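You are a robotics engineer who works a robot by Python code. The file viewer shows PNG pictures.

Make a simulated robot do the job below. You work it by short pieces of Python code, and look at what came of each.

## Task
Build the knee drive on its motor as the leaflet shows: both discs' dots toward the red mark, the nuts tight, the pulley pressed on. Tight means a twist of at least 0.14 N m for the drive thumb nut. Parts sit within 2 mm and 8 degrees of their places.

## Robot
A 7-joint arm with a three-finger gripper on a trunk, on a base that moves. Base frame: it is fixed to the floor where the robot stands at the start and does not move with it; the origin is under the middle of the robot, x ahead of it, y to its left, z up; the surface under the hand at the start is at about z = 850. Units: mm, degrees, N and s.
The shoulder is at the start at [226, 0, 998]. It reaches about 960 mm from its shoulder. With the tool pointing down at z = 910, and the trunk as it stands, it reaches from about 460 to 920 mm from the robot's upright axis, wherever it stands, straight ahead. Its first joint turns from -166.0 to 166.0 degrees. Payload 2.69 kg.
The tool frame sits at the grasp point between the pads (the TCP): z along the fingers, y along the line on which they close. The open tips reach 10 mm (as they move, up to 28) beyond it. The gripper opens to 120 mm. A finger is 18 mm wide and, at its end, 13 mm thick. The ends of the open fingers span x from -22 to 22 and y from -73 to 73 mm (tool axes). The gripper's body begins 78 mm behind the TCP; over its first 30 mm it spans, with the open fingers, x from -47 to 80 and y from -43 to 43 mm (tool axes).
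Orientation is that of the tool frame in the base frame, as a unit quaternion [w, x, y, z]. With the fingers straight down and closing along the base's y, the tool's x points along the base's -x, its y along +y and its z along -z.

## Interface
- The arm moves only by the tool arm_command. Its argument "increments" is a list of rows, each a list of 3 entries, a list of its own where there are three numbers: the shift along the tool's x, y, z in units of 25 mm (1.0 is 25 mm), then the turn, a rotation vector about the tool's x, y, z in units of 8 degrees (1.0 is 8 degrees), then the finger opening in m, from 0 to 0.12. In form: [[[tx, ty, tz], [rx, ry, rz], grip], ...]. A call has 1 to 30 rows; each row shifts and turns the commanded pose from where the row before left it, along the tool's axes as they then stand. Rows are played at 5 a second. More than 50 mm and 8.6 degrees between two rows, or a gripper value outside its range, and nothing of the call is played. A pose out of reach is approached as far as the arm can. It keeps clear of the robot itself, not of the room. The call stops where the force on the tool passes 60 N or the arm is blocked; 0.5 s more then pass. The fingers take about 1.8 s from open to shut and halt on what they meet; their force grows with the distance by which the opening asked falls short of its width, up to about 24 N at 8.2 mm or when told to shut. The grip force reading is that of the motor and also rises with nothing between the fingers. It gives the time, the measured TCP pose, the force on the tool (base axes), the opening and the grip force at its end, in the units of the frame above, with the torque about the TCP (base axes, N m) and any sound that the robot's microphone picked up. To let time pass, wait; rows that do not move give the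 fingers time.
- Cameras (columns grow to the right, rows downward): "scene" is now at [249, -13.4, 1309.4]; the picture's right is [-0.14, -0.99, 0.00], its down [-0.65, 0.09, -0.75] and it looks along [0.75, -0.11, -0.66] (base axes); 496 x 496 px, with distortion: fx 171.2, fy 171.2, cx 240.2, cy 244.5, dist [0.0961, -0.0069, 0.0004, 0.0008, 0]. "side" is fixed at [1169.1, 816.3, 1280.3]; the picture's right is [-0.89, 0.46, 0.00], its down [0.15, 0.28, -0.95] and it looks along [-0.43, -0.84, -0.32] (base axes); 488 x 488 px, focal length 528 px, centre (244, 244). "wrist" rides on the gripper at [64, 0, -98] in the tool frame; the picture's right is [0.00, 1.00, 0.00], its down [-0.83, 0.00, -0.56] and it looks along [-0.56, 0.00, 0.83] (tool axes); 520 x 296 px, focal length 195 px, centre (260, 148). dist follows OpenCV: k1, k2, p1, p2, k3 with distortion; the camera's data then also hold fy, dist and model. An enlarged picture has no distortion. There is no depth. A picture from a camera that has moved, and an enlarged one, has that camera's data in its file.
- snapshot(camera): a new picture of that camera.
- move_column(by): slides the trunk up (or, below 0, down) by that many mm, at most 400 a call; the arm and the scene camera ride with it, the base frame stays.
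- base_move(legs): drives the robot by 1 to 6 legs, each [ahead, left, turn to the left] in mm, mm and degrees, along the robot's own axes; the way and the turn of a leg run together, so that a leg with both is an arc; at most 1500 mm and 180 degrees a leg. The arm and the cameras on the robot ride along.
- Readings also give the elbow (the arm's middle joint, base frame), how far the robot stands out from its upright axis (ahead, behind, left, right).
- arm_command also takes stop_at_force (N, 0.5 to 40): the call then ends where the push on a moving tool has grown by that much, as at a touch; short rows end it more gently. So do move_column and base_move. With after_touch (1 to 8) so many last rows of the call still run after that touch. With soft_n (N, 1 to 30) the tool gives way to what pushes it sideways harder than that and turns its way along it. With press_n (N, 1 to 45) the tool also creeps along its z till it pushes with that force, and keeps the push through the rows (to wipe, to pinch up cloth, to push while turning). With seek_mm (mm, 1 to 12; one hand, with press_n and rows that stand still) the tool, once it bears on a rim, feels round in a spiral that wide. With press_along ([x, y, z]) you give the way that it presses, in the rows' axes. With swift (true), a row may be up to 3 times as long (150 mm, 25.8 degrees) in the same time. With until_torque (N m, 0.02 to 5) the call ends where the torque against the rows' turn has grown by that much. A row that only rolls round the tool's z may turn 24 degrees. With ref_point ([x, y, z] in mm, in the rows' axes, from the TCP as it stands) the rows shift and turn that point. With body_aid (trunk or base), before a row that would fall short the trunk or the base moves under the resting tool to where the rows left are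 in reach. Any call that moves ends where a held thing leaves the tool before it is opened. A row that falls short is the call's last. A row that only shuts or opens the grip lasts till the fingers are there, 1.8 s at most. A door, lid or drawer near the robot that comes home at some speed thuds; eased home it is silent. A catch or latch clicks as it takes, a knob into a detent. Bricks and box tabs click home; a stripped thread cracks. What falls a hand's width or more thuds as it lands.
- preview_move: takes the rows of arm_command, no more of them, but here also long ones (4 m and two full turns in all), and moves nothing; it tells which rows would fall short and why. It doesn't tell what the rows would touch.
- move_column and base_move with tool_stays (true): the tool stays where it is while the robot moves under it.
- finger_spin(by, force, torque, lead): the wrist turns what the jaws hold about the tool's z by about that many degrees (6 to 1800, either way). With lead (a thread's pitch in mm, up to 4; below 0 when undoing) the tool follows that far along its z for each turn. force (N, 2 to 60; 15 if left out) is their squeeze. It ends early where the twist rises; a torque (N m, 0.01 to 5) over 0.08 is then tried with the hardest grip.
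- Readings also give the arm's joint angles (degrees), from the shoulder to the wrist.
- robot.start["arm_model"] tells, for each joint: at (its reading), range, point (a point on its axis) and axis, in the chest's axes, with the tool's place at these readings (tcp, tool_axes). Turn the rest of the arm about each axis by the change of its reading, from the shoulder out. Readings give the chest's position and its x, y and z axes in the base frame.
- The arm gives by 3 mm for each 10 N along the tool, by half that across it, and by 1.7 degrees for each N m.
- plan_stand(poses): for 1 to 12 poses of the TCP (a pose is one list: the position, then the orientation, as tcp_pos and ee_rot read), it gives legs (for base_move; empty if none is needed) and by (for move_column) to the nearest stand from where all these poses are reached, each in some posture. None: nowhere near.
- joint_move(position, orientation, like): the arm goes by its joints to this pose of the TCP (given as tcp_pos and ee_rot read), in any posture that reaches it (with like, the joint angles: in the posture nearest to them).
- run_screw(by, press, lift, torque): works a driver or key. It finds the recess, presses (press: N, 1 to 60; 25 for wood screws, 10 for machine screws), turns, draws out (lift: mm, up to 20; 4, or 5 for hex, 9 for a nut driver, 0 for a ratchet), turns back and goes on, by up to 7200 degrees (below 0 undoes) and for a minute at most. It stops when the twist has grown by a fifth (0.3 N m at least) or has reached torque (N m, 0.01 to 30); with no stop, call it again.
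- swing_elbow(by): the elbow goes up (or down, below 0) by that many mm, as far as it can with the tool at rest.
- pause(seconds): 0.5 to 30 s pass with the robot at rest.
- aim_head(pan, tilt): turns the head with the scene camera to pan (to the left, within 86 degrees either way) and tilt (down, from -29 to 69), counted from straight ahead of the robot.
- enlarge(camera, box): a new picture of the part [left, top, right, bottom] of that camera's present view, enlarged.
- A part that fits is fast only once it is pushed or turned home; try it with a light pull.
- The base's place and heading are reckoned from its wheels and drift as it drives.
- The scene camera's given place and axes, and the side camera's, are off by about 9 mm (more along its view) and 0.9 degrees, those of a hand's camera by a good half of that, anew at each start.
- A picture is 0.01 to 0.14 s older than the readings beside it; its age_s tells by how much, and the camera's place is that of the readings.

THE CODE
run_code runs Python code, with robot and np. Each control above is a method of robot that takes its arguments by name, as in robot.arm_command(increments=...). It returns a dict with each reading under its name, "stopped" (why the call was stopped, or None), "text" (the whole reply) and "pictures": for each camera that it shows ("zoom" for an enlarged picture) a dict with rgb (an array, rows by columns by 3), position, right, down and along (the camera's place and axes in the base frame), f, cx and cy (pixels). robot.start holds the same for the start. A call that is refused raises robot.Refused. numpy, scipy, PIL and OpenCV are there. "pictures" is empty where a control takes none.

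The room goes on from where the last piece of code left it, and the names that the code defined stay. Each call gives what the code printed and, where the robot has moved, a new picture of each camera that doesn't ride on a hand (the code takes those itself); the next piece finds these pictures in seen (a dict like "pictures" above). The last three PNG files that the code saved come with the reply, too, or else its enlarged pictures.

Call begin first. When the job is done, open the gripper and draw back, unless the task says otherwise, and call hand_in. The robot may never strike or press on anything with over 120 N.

Request:
begin()

```text
The code runs in /workdir/runs/start0.
clock: 0.0
tcp_pos: [496.1, 44.1, 1146.3]
ee_rot: [0.001, 0.0, 1.0, 0.0]
force: [-0.2, -0.1, -0.4]
torque: [-0.02, 0.02, 0.02]
opening: 120.1
grip_force: 0.0
joint angles: [62.3, 120.7, -42.2, 109.9, -39.6, 115.2, -106.6]
elbow: [382.2, -252.3, 1206.9]
trunk travel left (down, up): [-575.0, 38.0]
robot x, y, heading: [0.4, 1.5, 0.0]
stands out: [543.0, 306.0, 306.0, 317.0]
chest position: [125.1, -0.1, 997.2]
chest axes: [[1.0, 0.0, 0.0], [0.0, 1.0, 0.0], [0.0, 0.0, 1.0]]
head pan, tilt: [-8.2, 41.0]
at 0 s; pictures: scene, side
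```

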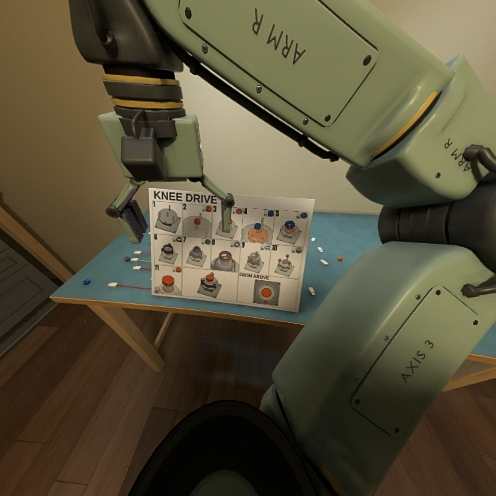

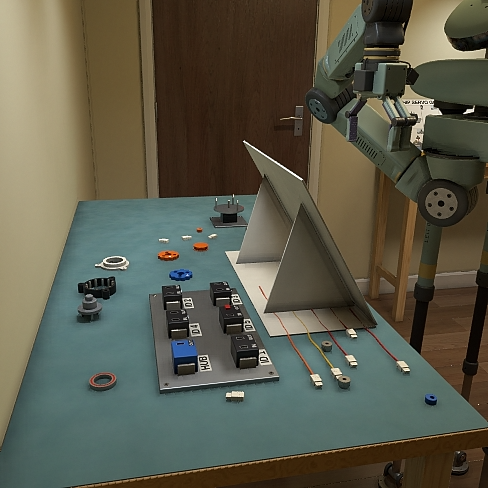

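```python
print(robot.start.keys())
print(robot.start['arm_model'])
from PIL import Image
def save(p,name):
    Image.fromarray(p['rgb'].astype(np.uint8)).save(name)
r=robot.enlarge(camera='scene',box=[140,175,325,320]); print(r['text']); save(r['pictures']['zoom'],'a.png')
r=robot.enlarge(camera='side',box=[60,180,260,380]); save(r['pictures']['zoom'],'b.png')
r=robot.snapshot(camera='wrist'); save(r['pictures']['wrist'],'c.png'); print({k:v for k,v in r['pictures']['wrist'].items() if k!='rgb'})
```

```text
dict_keys(['stopped', 'text', 'clock', 'tcp_pos', 'ee_rot', 'force', 'torque', 'opening', 'grip_force', 'joint angles', 'elbow', 'trunk travel left (down, up)', 'robot x, y, heading', 'stands out', 'chest position', 'chest axes', 'head pan, tilt', 'pictures', 'arm_model'])
{'at': [62.34, 120.72, -42.19, 109.89, -39.64, 115.16, -106.59], 'range': [[-164.0, 164.0], [-66.0, 124.0], [-147.0, 147.0], [2.0, 147.0], [-164.0, 164.0], [-115.0, 115.0], [-172.0, 172.0]], 'point': [[100.0, 0.0, 100.0], [100.0, 0.0, 0.0], [143.1, -82.2, 55.2], [258.4, -251.3, 206.4], [306.5, -168.9, 279.9], [369.8, 43.5, 384.0], [369.8, 43.5, 314.0]], 'axis': [[0.0, 0.0, -1.0], [-0.8857, -0.4642, 0.0], [0.399, -0.7615, 0.5108], [-0.8155, -0.0401, 0.5774], [0.2584, 0.8674, 0.4252], [-0.9584, 0.2856, 0.0], [0.0, 0.0, -1.0]], 'slides': [False, False, False, False, False, False, False], 'tcp': [369.8, 43.5, 148.6], 'tool_axes': [[-1.0, 0.0, 0.0], [0.0, 1.0, 0.0], [0.0, 0.0, -1.0]]}
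2.75 times; it has an f, cx and cy of its own
{'position': array([ 431.4,   43.4, 1245.1]), 'right': array([-4.2e-03,  1.0e+00,  1.0e-04]), 'down': array([0.831 , 0.0034, 0.5563]), 'along': array([ 0.5563,  0.0025, -0.831 ]), 'f': 195.2, 'cx': 260.0, 'cy': 148.0, 'age_s': 0.116}
at 0 s; pictures: a.png, b.png, c.png
```

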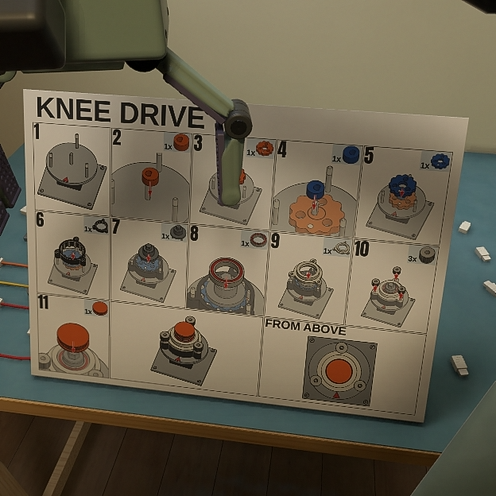

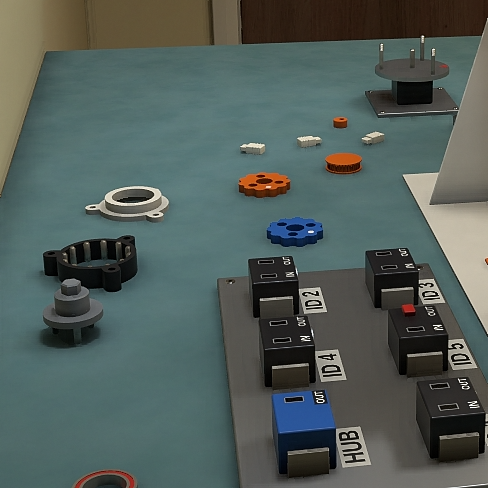

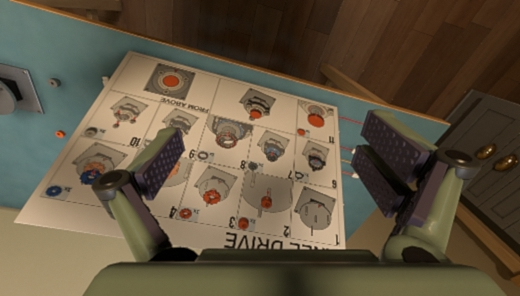

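```python
def zoom(cam,box,name,scale=2):
    r=robot.enlarge(camera=cam,box=[int(b) for b in box]); p=r['pictures']['zoom']
    im=Image.fromarray(p['rgb'].astype(np.uint8))
    if scale!=1: im=im.resize((int(im.width*scale),int(im.height*scale)),Image.LANCZOS)
    im.save(name); return p
zoom('scene',[148,198,218,268],'a.png')
zoom('scene',[235,198,310,273],'b.png')
zoom('scene',[180,235,255,310],'c.png')
```

```text
at 0 s; pictures: a.png, b.png, c.png
```

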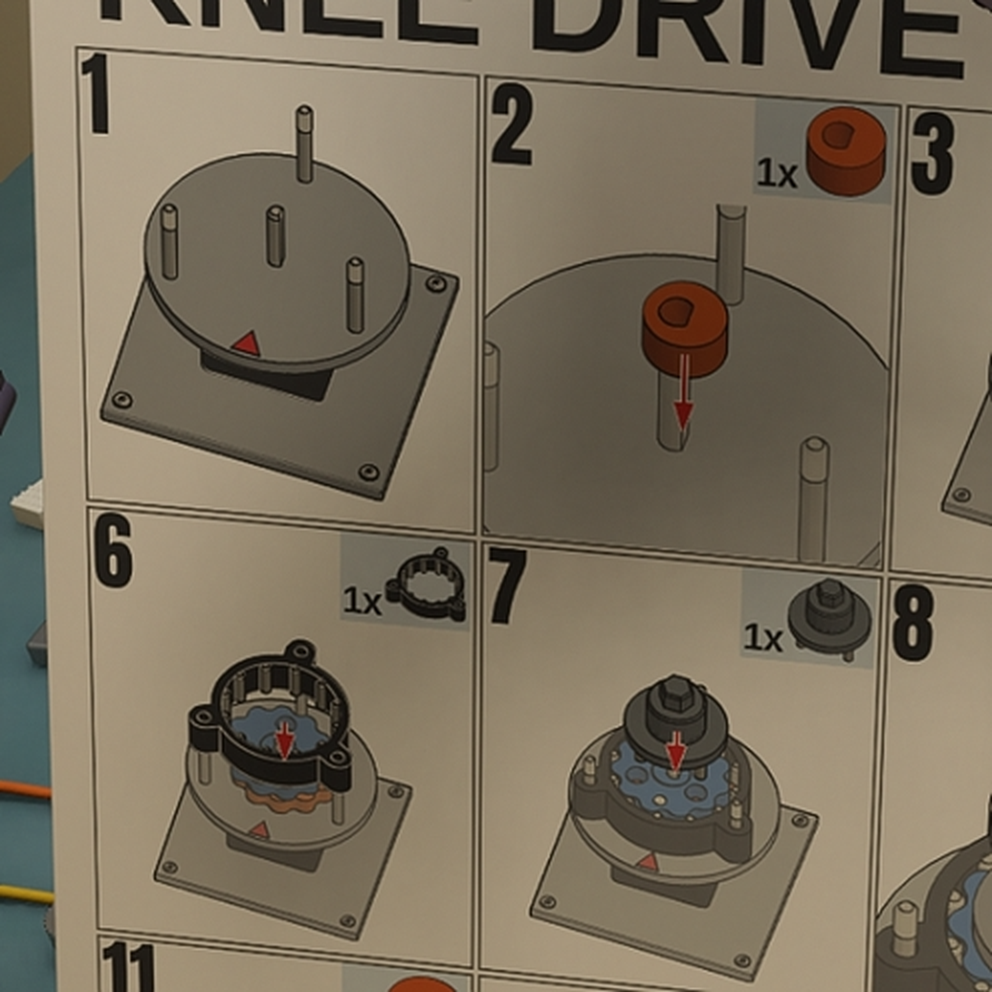

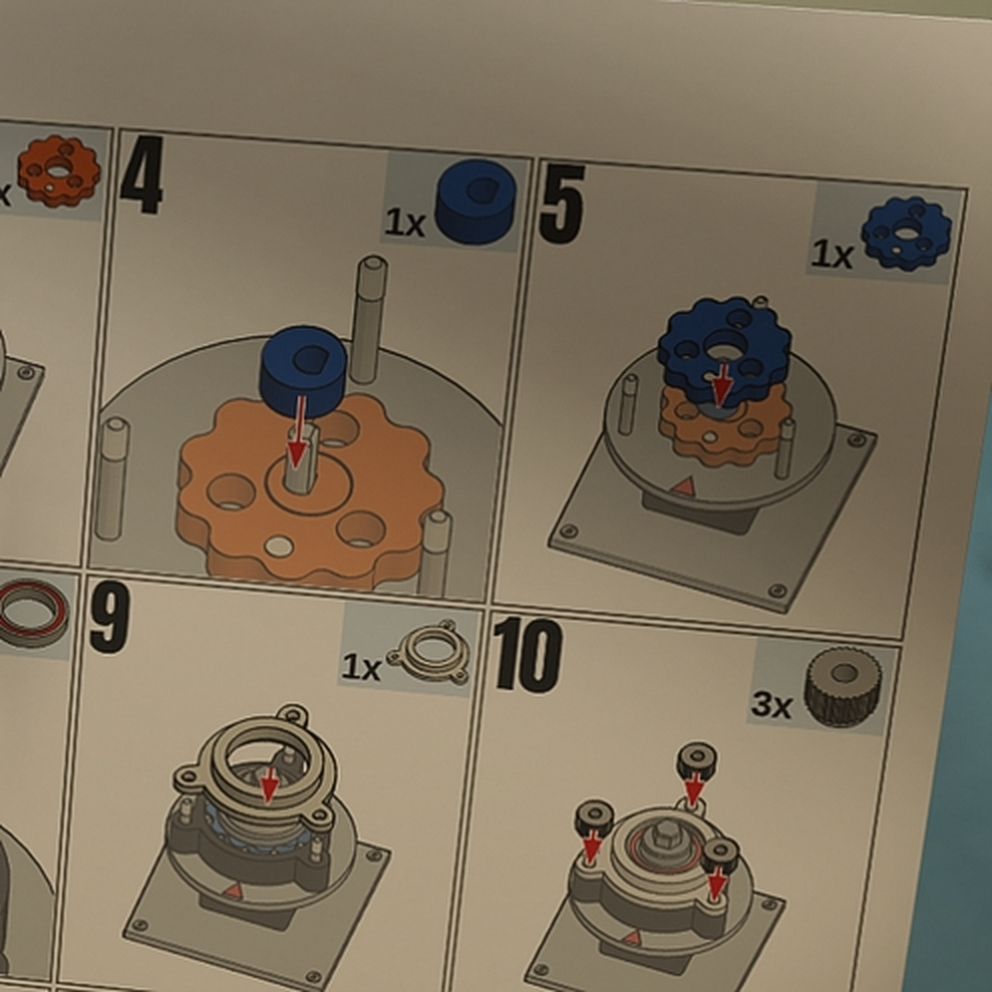

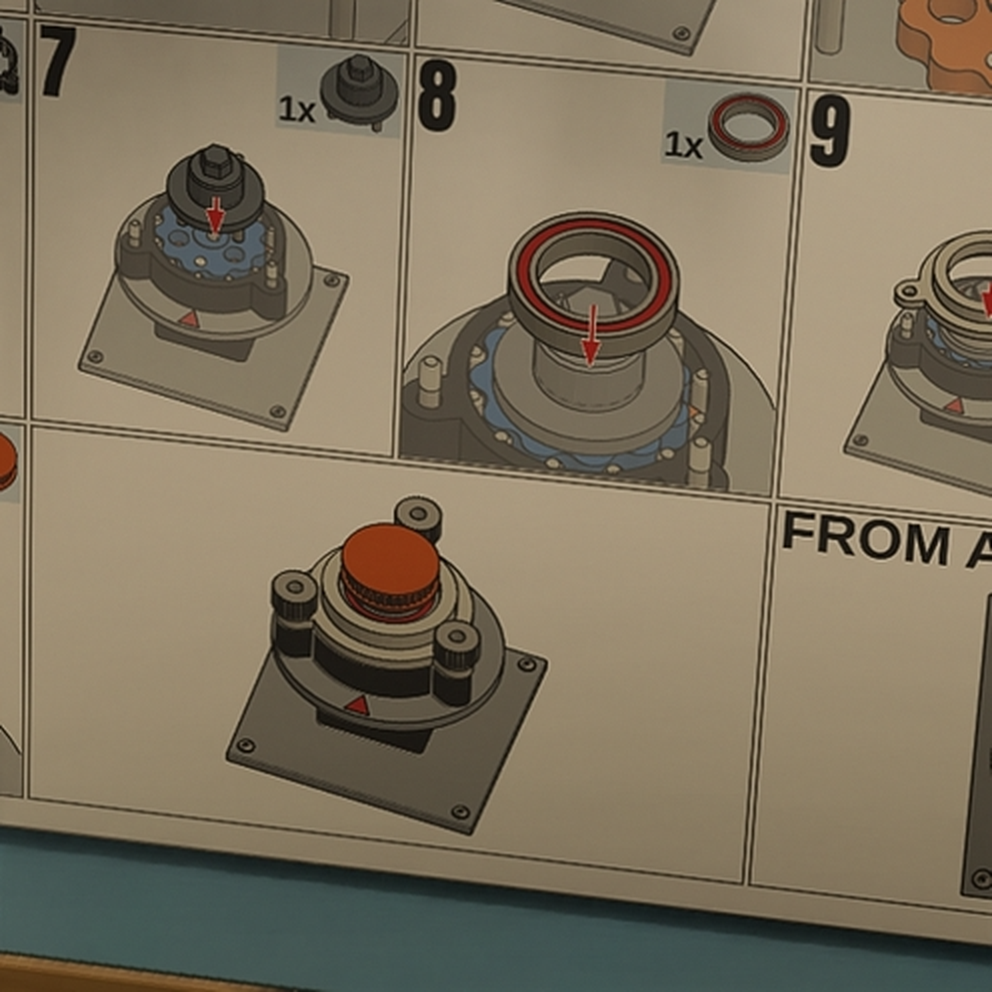

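```python
zoom('scene',[146,255,200,309],'a.png')
zoom('scene',[236,262,296,322],'b.png')
zoom('wrist',[150,150,300,240],'c.png',2)
```

```text
at 0 s; pictures: a.png, b.png, c.png
```

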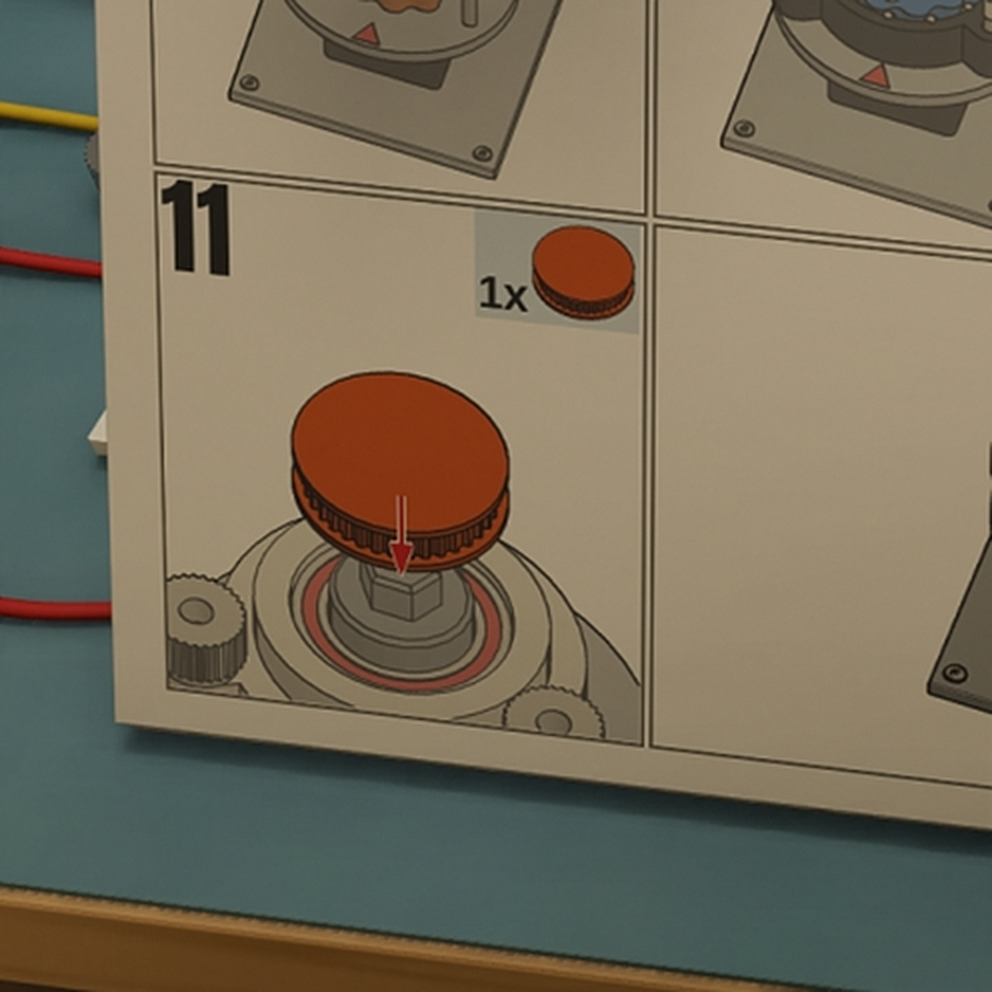

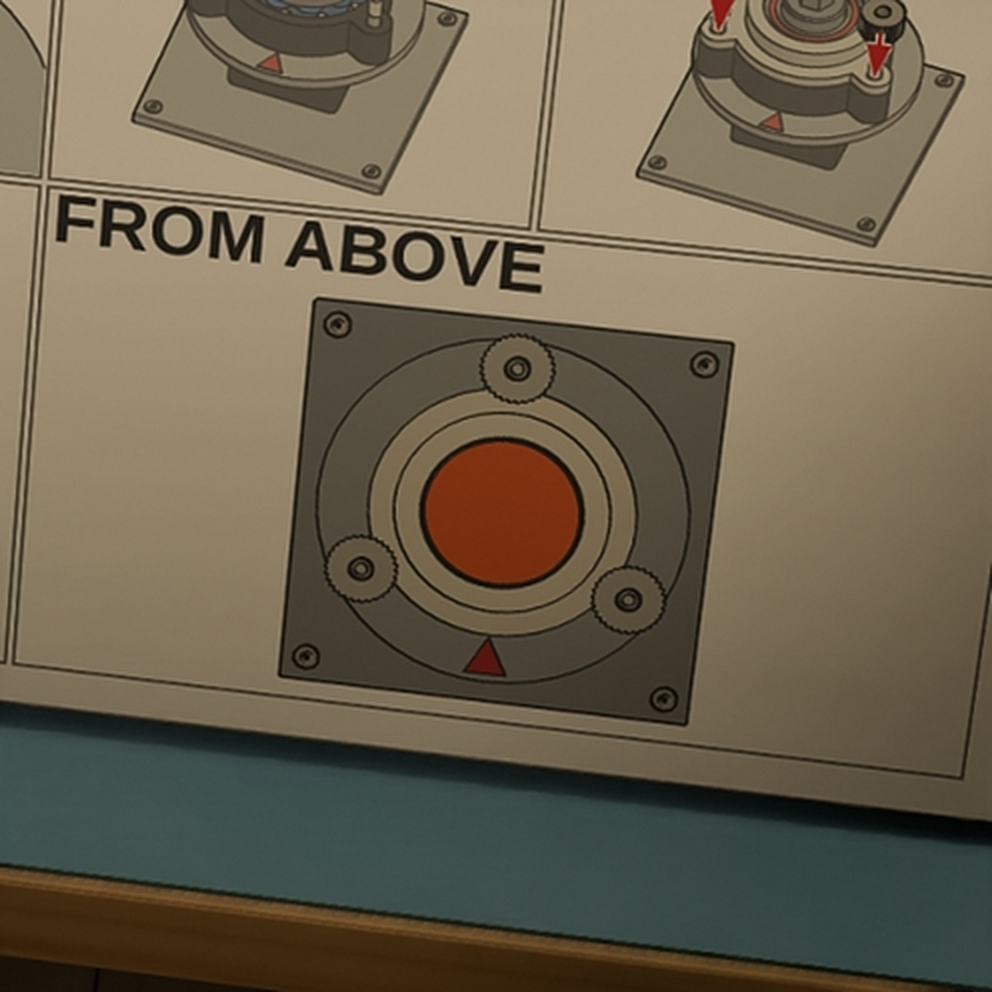

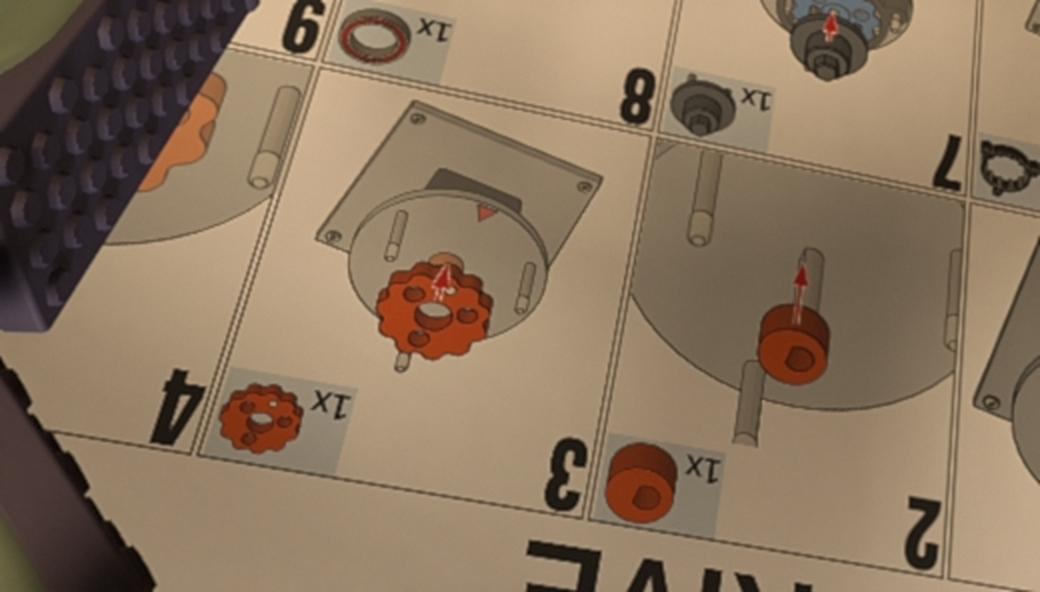

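```python
from scipy.spatial.transform import Rotation as Rot
import cv2
np.set_printoptions(precision=2,suppress=True,linewidth=150)
def ray(p,u,v):
    if 'dist' in p and p.get('dist') is not None and np.any(p['dist']):
        K=np.array([[p['f'],0,p['cx']],[0,p.get('fy',p['f']),p['cy']],[0,0,1]],float)
        q=cv2.undistortPoints(np.array([[[u,v]]],float),K,np.array(p['dist'],float))[0,0]
        a,b=q
    else:
        a=(u-p['cx'])/p['f']; b=(v-p['cy'])/p['f']
    d=np.array(p['along'])+a*np.array(p['right'])+b*np.array(p['down'])
    return np.array(p['position'],float),d/np.linalg.norm(d)
def onz(p,u,v,z):
    o,d=ray(p,u,v); return o+d*(z-o[2])/d[2]
def proj(p,X):
    d=np.array(X,float)-np.array(p['position']); 
    w=d@np.array(p['along'])
    return np.stack([p['cx']+p['f']*(d@np.array(p['right']))/w,p['cy']+p['f']*(d@np.array(p['down']))/w],-1)
def tri(rays):
    A=np.zeros((3,3));b=np.zeros(3)
    for o,d in rays:
        M=np.eye(3)-np.outer(d,d);A+=M;b+=M@o
    X=np.linalg.solve(A,b)
    return X,[np.linalg.norm(np.cross(X-o,d)) for o,d in rays]
S=robot.start['pictures']['side']; C=robot.start['pictures']['scene']
for n,(u,v) in dict(motor=(229,222),ocam=(199,231),pulley=(201,248),odisc=(168,257),bdisc=(181,276),cover=(112,265),ring=(97,290),carrier=(90,316),bearing=(103,383),nut1=(327,348),nut2=(344,384),bcam=(431,402),t1=(80,200),t2=(487,428),l1=(225,251),l2=(270,335),l3=(377,326)).items():
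    print(n,onz(S,u,v,850))
print(tri([ray(S,301,178),ray(C,148,187)]),tri([ray(S,244,141),ray(C,315,199)]))
zoom('side',[280,300,470,430],'a.png',2)
zoom('side',[190,175,270,255],'b.png',2)
zoom('side',[60,240,150,330],'c.png',2)
```

```text
motor [ 534.04 -518.35  850.  ]
ocam [ 645.87 -476.13  850.  ]
pulley [ 696.53 -340.95  850.  ]
odisc [ 791.81 -316.1   850.  ]
bdisc [ 806.93 -189.05  850.  ]
cover [ 923.47 -323.68  850.  ]
ring [ 985.37 -195.82  850.  ]
carrier [1022.7   -82.86  850.  ]
bearing [1051.07  143.07  850.  ]
nut1 [707.02 208.05 850.  ]
nut2 [745.24 302.64 850.  ]
bcam [666.82 390.74 850.  ]
t1 [ 868.66 -989.54  850.  ]
t2 [645.12 462.65 850.  ]
l1 [ 652.8  -293.18  850.  ]
l2 [767.16 128.48 850.  ]
l3 [584.53 185.48 850.  ]
(array([ 735.19,  161.96, 1118.94]), [np.float64(3.4316418509481164), np.float64(3.431641850947997)]) (array([ 618.42, -253.6 , 1115.61]), [np.float64(4.9288222625511695), np.float64(4.928822262551441)])
at 0 s; pictures: a.png, b.png, c.png
```

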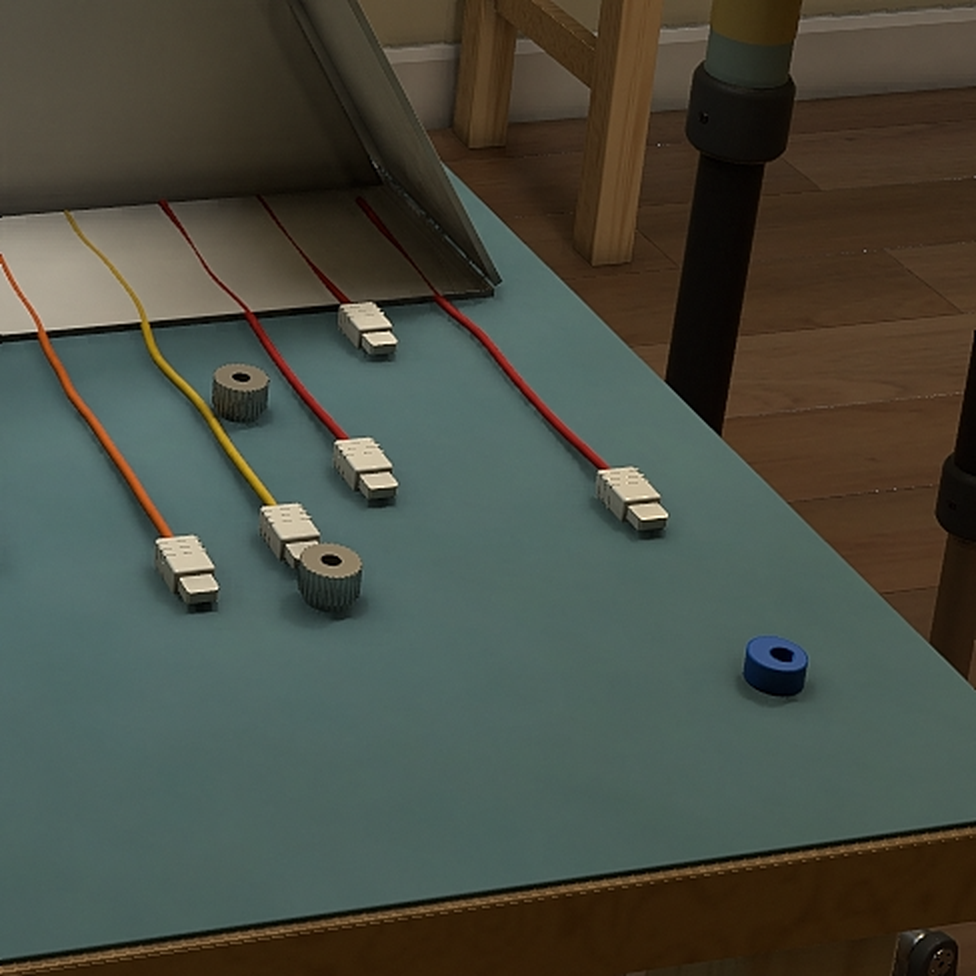

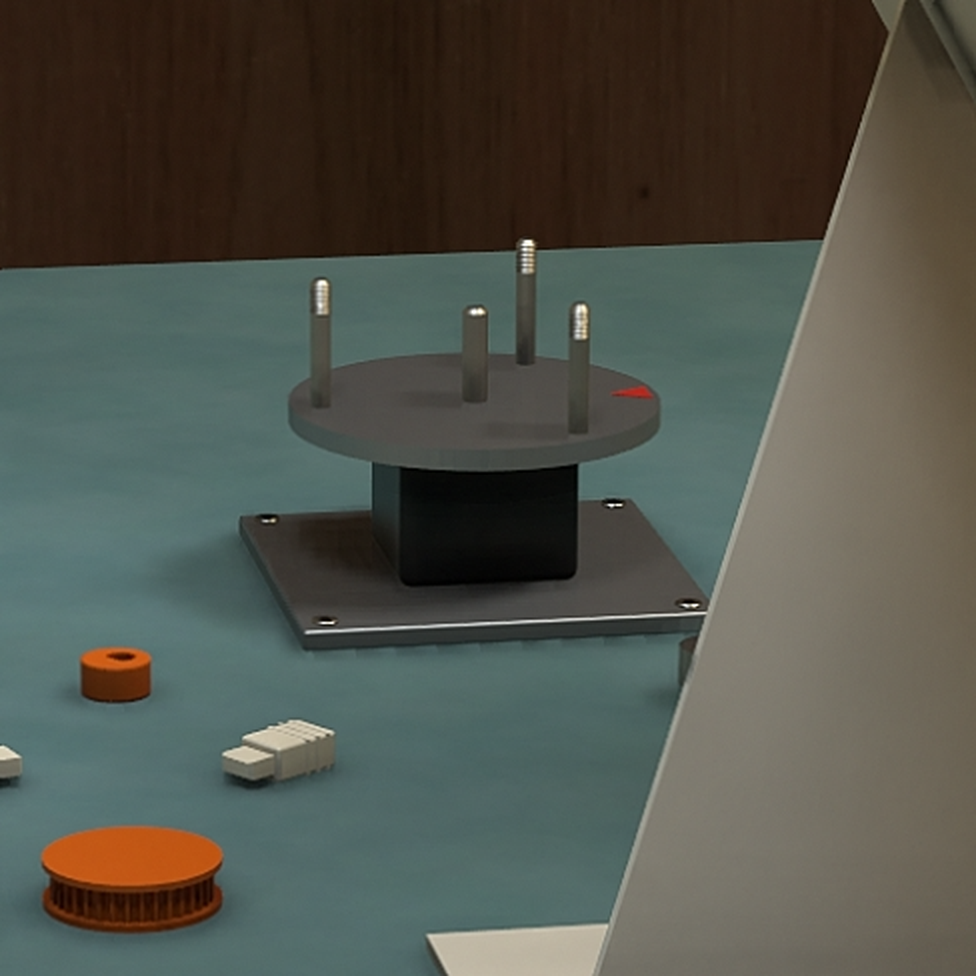

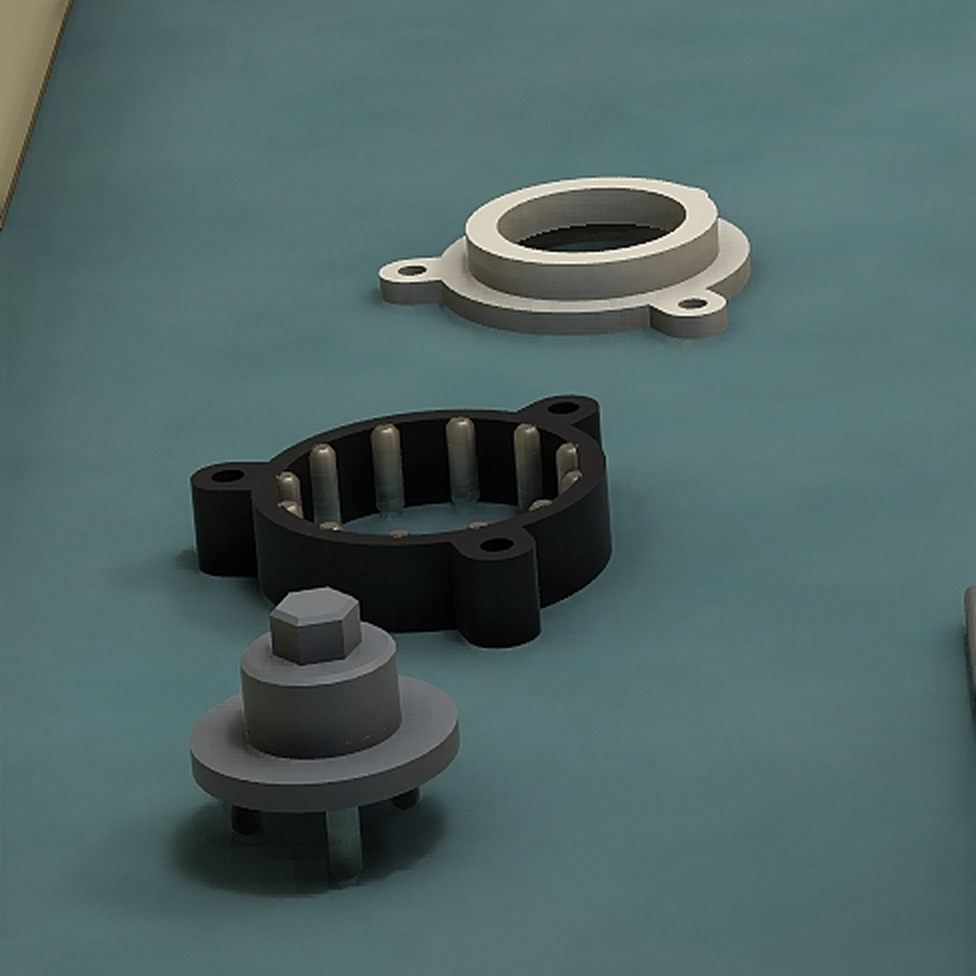

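```python
ims=[]
P={}
for k,(pan,tilt) in enumerate([(70,40),(-80,40)]):
    r=robot.aim_head(pan=pan,tilt=tilt)
    p=robot.snapshot(camera='scene')['pictures']['scene']; P[k]=p
    Image.fromarray(p['rgb']).resize((992,992),Image.LANCZOS).save('ab'[k]+'.png')
zoom('side',[300,0,488,188],'c.png',2)
print(r['text'])
```

```text
clock: 4.7
tcp_pos: [496.1, 44.1, 1146.3]
ee_rot: [0.001, 0.0, 1.0, 0.0]
force: [0.1, -0.1, 0.4]
torque: [-0.05, 0.0, 0.02]
opening: 120.1
grip_force: 0.1
joint angles: [62.3, 120.7, -42.2, 109.9, -39.6, 115.2, -106.6]
elbow: [382.2, -252.3, 1206.9]
trunk travel left (down, up): [-575.0, 38.0]
robot x, y, heading: [0.4, 1.5, 0.0]
stands out: [543.0, 306.0, 306.0, 317.0]
chest position: [125.1, -0.1, 997.2]
chest axes: [[1.0, 0.0, 0.0], [0.0, 1.0, 0.0], [0.0, 0.0, 1.0]]
head pan, tilt: [-80.0, 40.0]
at 5 s; pictures: scene, side, a.png, b.png, c.png
```

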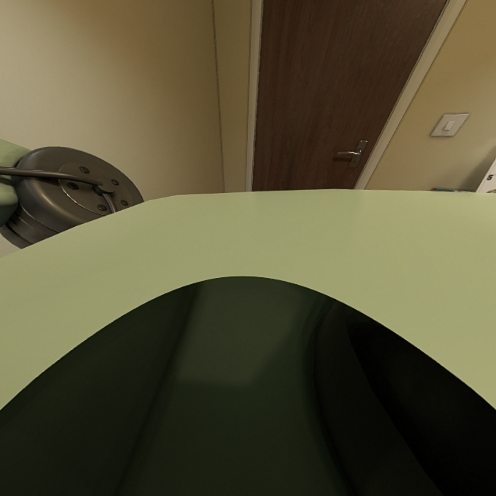

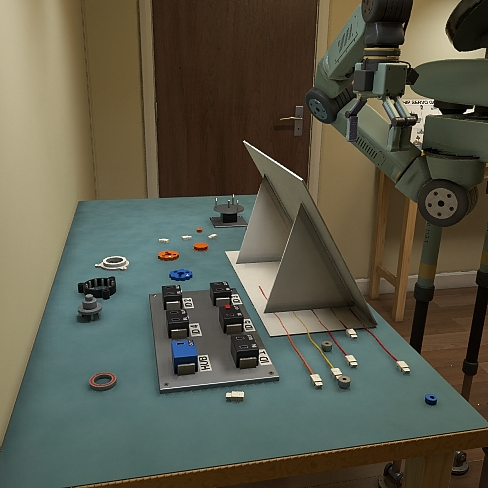

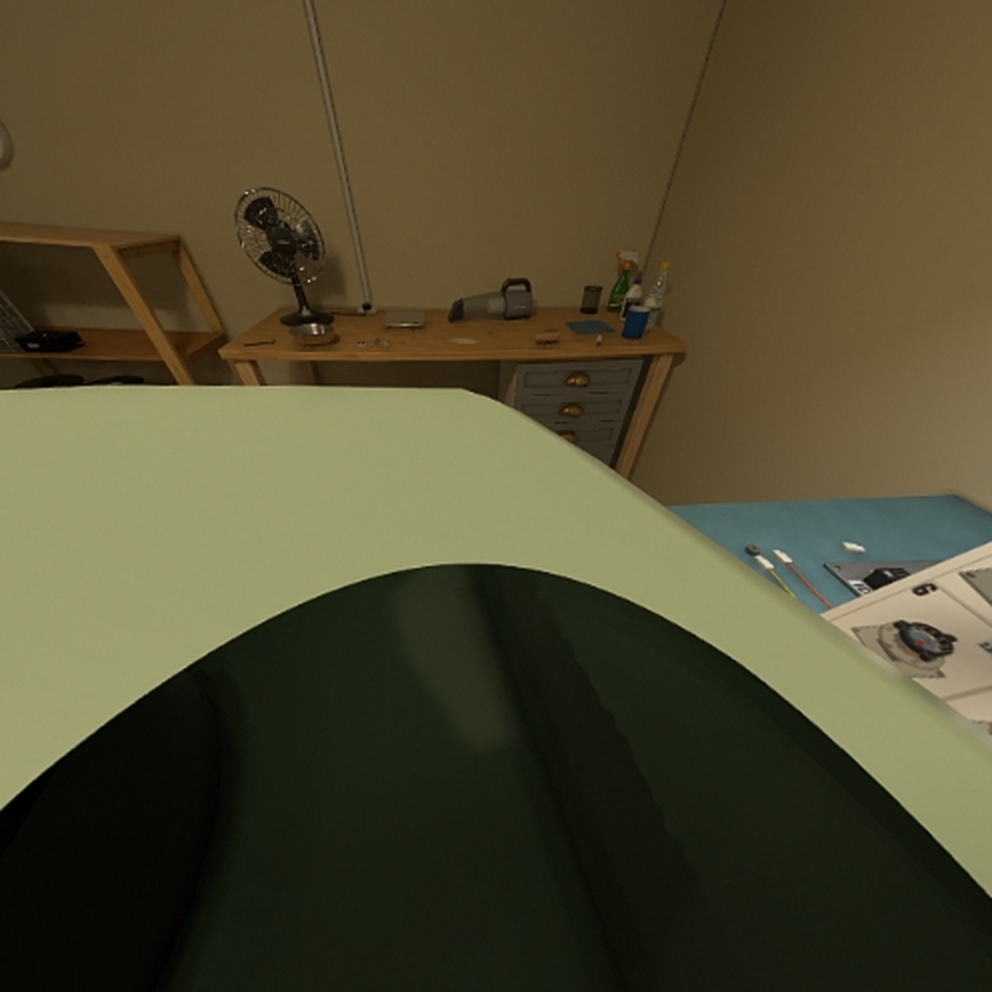

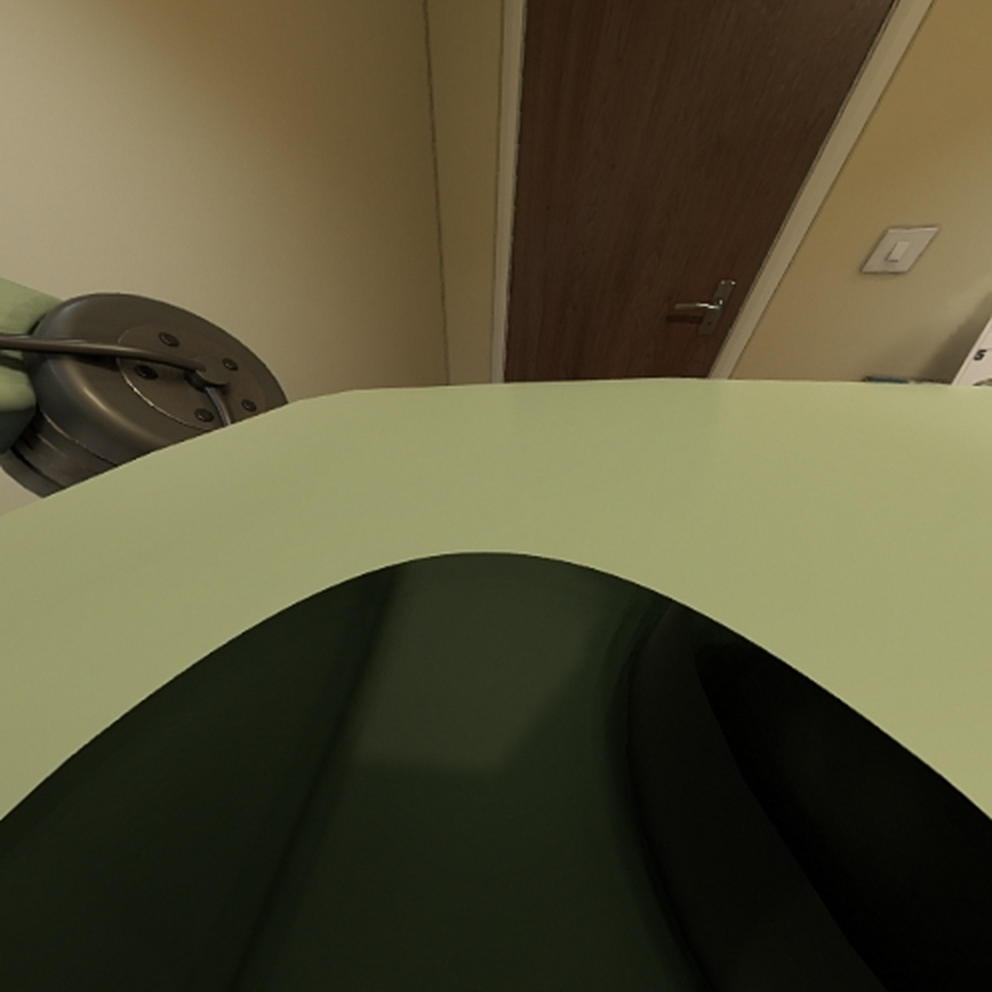

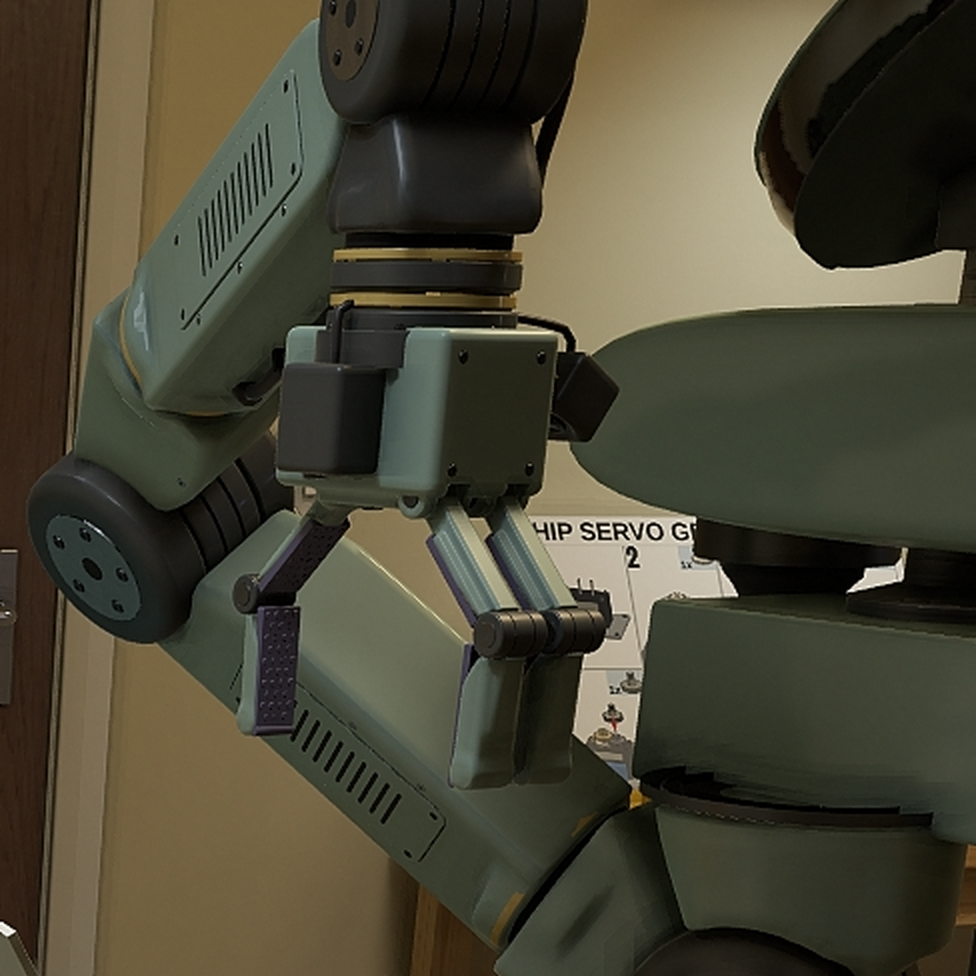

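```python
import time
print('leg',onz(S,398,320,0),onz(S,373,299,0))
AM=robot.start['arm_model']
def fk(q):
    T=np.eye(4); pts=[]
    for i in range(7):
        a=np.array(AM['axis'][i]);a=a/np.linalg.norm(a);p=np.array(AM['point'][i])
        pts.append(T[:3,:3]@p+T[:3,3])
        R=Rot.from_rotvec(a*np.radians(q[i]-AM['at'][i])).as_matrix()
        M=np.eye(4);M[:3,:3]=R;M[:3,3]=p-R@p
        T=T@M
    return T[:3,:3]@np.array(AM['tcp'])+T[:3,3],T[:3,:3]@np.array(AM['tool_axes']).T,np.array(pts)
print(fk(AM['at']))
print(fk([0,0,0,0,0,0,0]))
print(fk([0,90,0,0,0,0,0]))
print(fk([0,120,0,60,0,0,0]))
r=robot.aim_head(pan=-30,tilt=45)
print(robot.plan_stand(poses=[[534,-518,900,0,0,1,0],[646,-476,860,0,0,1,0],[792,-316,860,0,0,1,0]]))
```

```text
leg [ -715.44 -1063.1      0.  ] [ -774.07 -1333.4      0.  ]
(array([369.8,  43.5, 148.6]), array([[-1.,  0.,  0.],
       [ 0.,  1.,  0.],
       [ 0.,  0., -1.]]), array([[ 100. ,    0. ,  100. ],
       [ 100. ,    0. ,    0. ],
       [ 143.1,  -82.2,   55.2],
       [ 258.4, -251.3,  206.4],
       [ 306.5, -168.9,  279.9],
       [ 369.8,   43.5,  384. ],
       [ 369.8,   43.5,  314. ]]))
(array([ 100.03,    0.09, -955.42]), array([[-1., -0.,  0.],
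       [-0.,  1.,  0.],
       [-0.,  0., -1.]]), array([[ 100.  ,    0.  ,  100.  ],
       [ 100.  ,    0.  ,    0.  ],
       [ 100.04,    0.02, -107.99],
       [ 135.28,   -0.04, -360.  ],
       [ 100.  ,    0.05, -475.15],
       [ 100.02,    0.07, -720.02],
       [ 100.02,    0.08, -790.02]]))
(array([1055.42,    0.07,    0.03]), array([[ 0., -0.,  1.],
       [-0.,  1.,  0.],
       [-1., -0.,  0.]]), array([[100.  ,   0.  , 100.  ],
       [100.  ,   0.  ,   0.  ],
       [207.99,   0.02,   0.04],
       [460.  ,  -0.05,  35.28],
       [575.15,   0.04,   0.  ],
       [820.02,   0.06,   0.02],
       [890.02,   0.07,   0.02]]))
(array([429.38,   0.1 , 805.97]), array([[ 1.,  0., -0.],
       [-0.,  1.,  0.],
       [ 0., -0.,  1.]]), array([[100.  ,   0.  , 100.  ],
       [100.  ,   0.  ,   0.  ],
       [193.5 ,   0.02,  54.03],
       [394.13,  -0.04, 210.55],
       [429.4 ,   0.05, 325.71],
       [429.39,   0.07, 570.57],
       [429.39,   0.08, 640.57]]))
{'stopped': None, 'text': 'legs: [[75.0, -75.0, 0.0]]\nby: 0.0', 'legs': [[75.0, -75.0, 0.0]], 'by': 0.0, 'pictures': {}}
at 6 s; pictures: scene, side
```

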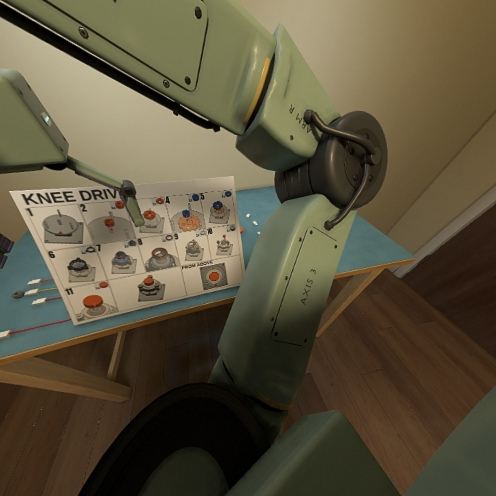

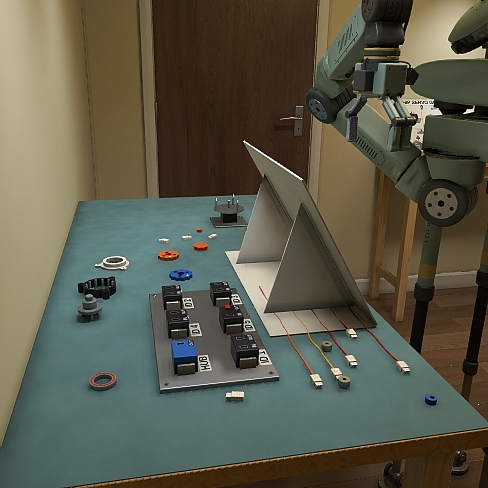

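```python
st=dict(robot.start)
GRIP=0.12
def upd(r):
    global st
    if 'tcp_pos' in r: st=r
    return r
def q2R(q): return Rot.from_quat([q[1],q[2],q[3],q[0]]).as_matrix()
def R2q(R):
    q=Rot.from_matrix(R).as_quat(); return [float(q[3]),float(q[0]),float(q[1]),float(q[2])]
def pose(): return np.array(st['tcp_pos'],float),q2R(st['ee_rot'])
R0=np.diag([-1.,1,-1])
def Rz(a): return Rot.from_euler('z',a,degrees=True).as_matrix()
def Rd(yaw,tilt=0):
    # tool down, turned by yaw about base z; tilt about the tool's y
    return Rz(yaw)@R0@Rot.from_euler('y',tilt,degrees=True).as_matrix()
def yaw_of(R): return np.degrees(np.arctan2(-R[0,1],R[1,1]))
def rows_between(p0,Ra,p1,Rb,g,step=25,astep=6,nmin=1):
    rv=Rot.from_matrix(Ra.T@Rb).as_rotvec(); ang=np.degrees(np.linalg.norm(rv))
    n=int(max(nmin,np.ceil(np.linalg.norm(p1-p0)/step),np.ceil(ang/astep)))
    rows=[];R=Ra.copy()
    for i in range(n):
        t=R.T@(p1-p0)/n
        rows.append([[float(x) for x in t/25],[float(x) for x in np.degrees(rv)/n/8],float(g)])
        R=R@Rot.from_rotvec(rv/n).as_matrix()
    return rows
def show(r=None):
    r=r or st
    p,R=np.array(r['tcp_pos']),q2R(r['ee_rot'])
    print('p',p,'yaw %.2f'%yaw_of(R),'z',np.round(R[:,2]*57.3,1)[:2],'F',r['force'],'T',r['torque'],'op',r['opening'],'gf',r['grip_force'],'stop',r['stopped'])
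def showarm(): print('q',st['joint angles'],'elbow',st['elbow'],'base',st['robot x, y, heading'],'chest',st['chest position'])
STD={'stopped','text','clock','tcp_pos','ee_rot','force','torque','opening','grip_force','joint angles','elbow','trunk travel left (down, up)','robot x, y, heading','stands out','chest position','chest axes','head pan, tilt','pictures'}
def extra(r):
    for l in r['text'].split('\n'):
        if l.split(':')[0] not in STD: print('   >>',l)
def mv(p=None,R=None,g=None,step=25,astep=6,hold=0,quiet=False,**kw):
    global GRIP
    p0,Ra=pose()
    p=p0 if p is None else np.array(p,float); R=Ra if R is None else R
    if g is not None: GRIP=g
    rows=rows_between(p0,Ra,p,R,GRIP,step,astep)+[[[0,0,0],[0,0,0],float(GRIP)]]*hold
    for i in range(0,len(rows),30):
        r=upd(robot.arm_command(increments=rows[i:i+30],**kw))
        extra(r)
        if r['stopped']: break
    if not quiet or r['stopped']: show()
    return r
r=upd(robot.base_move(legs=[[0,0,-15.7],[50,-355,0]])); print(r['text'])
r=robot.aim_head(pan=0,tilt=45)
```

```text
clock: 10.7
tcp_pos: [444.0, -439.7, 1147.3]
ee_rot: [0.0, 0.132, 0.991, 0.0]
force: [0.5, 0.0, 1.0]
torque: [0.01, -0.02, -0.02]
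opening: 120.1
grip_force: 0.1
joint angles: [62.3, 120.7, -42.2, 109.9, -39.6, 115.2, -106.6]
elbow: [257.9, -698.1, 1204.9]
trunk travel left (down, up): [-575.0, 38.0]
robot x, y, heading: [-47.5, -349.2, -15.3]
stands out: [543.0, 306.0, 306.0, 317.0]
chest position: [74.9, -385.9, 999.1]
chest axes: [[0.9648, -0.263, 0.0], [0.263, 0.9648, 0.0001], [-0.0001, -0.0001, 1.0]]
head pan, tilt: [-30.1, 45.1]
at 12 s; pictures: scene, side
```

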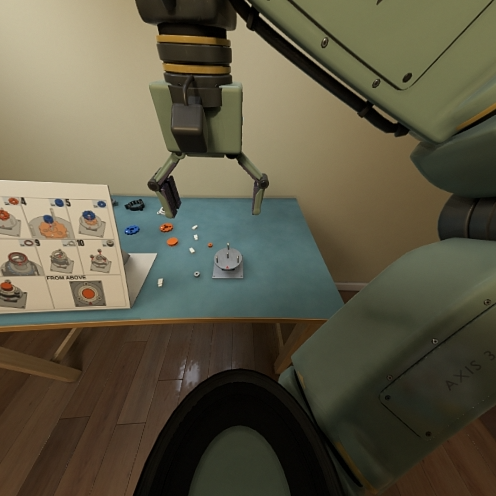

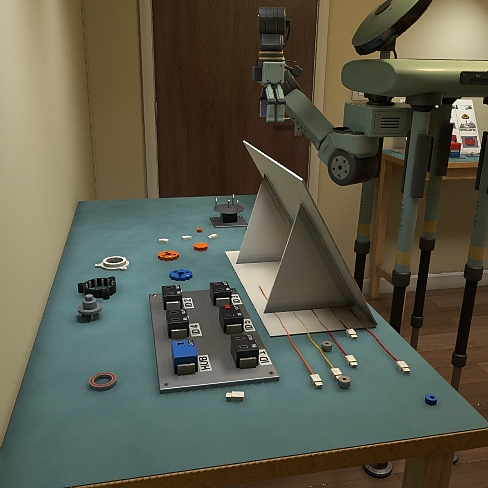

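```python
def snap(cam,name=None,scale=2):
    p=robot.snapshot(camera=cam)['pictures'][cam]
    if name: Image.fromarray(p['rgb']).resize((int(p['rgb'].shape[1]*scale),int(p['rgb'].shape[0]*scale)),Image.LANCZOS).save(name)
    return p
Z1=zoom('scene',[115,180,265,330],'a.png',2)
W=snap('wrist','b.png')
print({k:v for k,v in Z1.items() if k!='rgb'})
```

```text
{'position': array([ 191. , -417. , 1302.9]), 'right': array([-0.26, -0.96,  0.  ]), 'down': array([-0.68,  0.19, -0.71]), 'along': array([ 0.68, -0.19, -0.71]), 'f': 577.7, 'cx': 408.5, 'cy': 214.4, 'age_s': 0.115}
at 12 s; pictures: a.png, b.png
```

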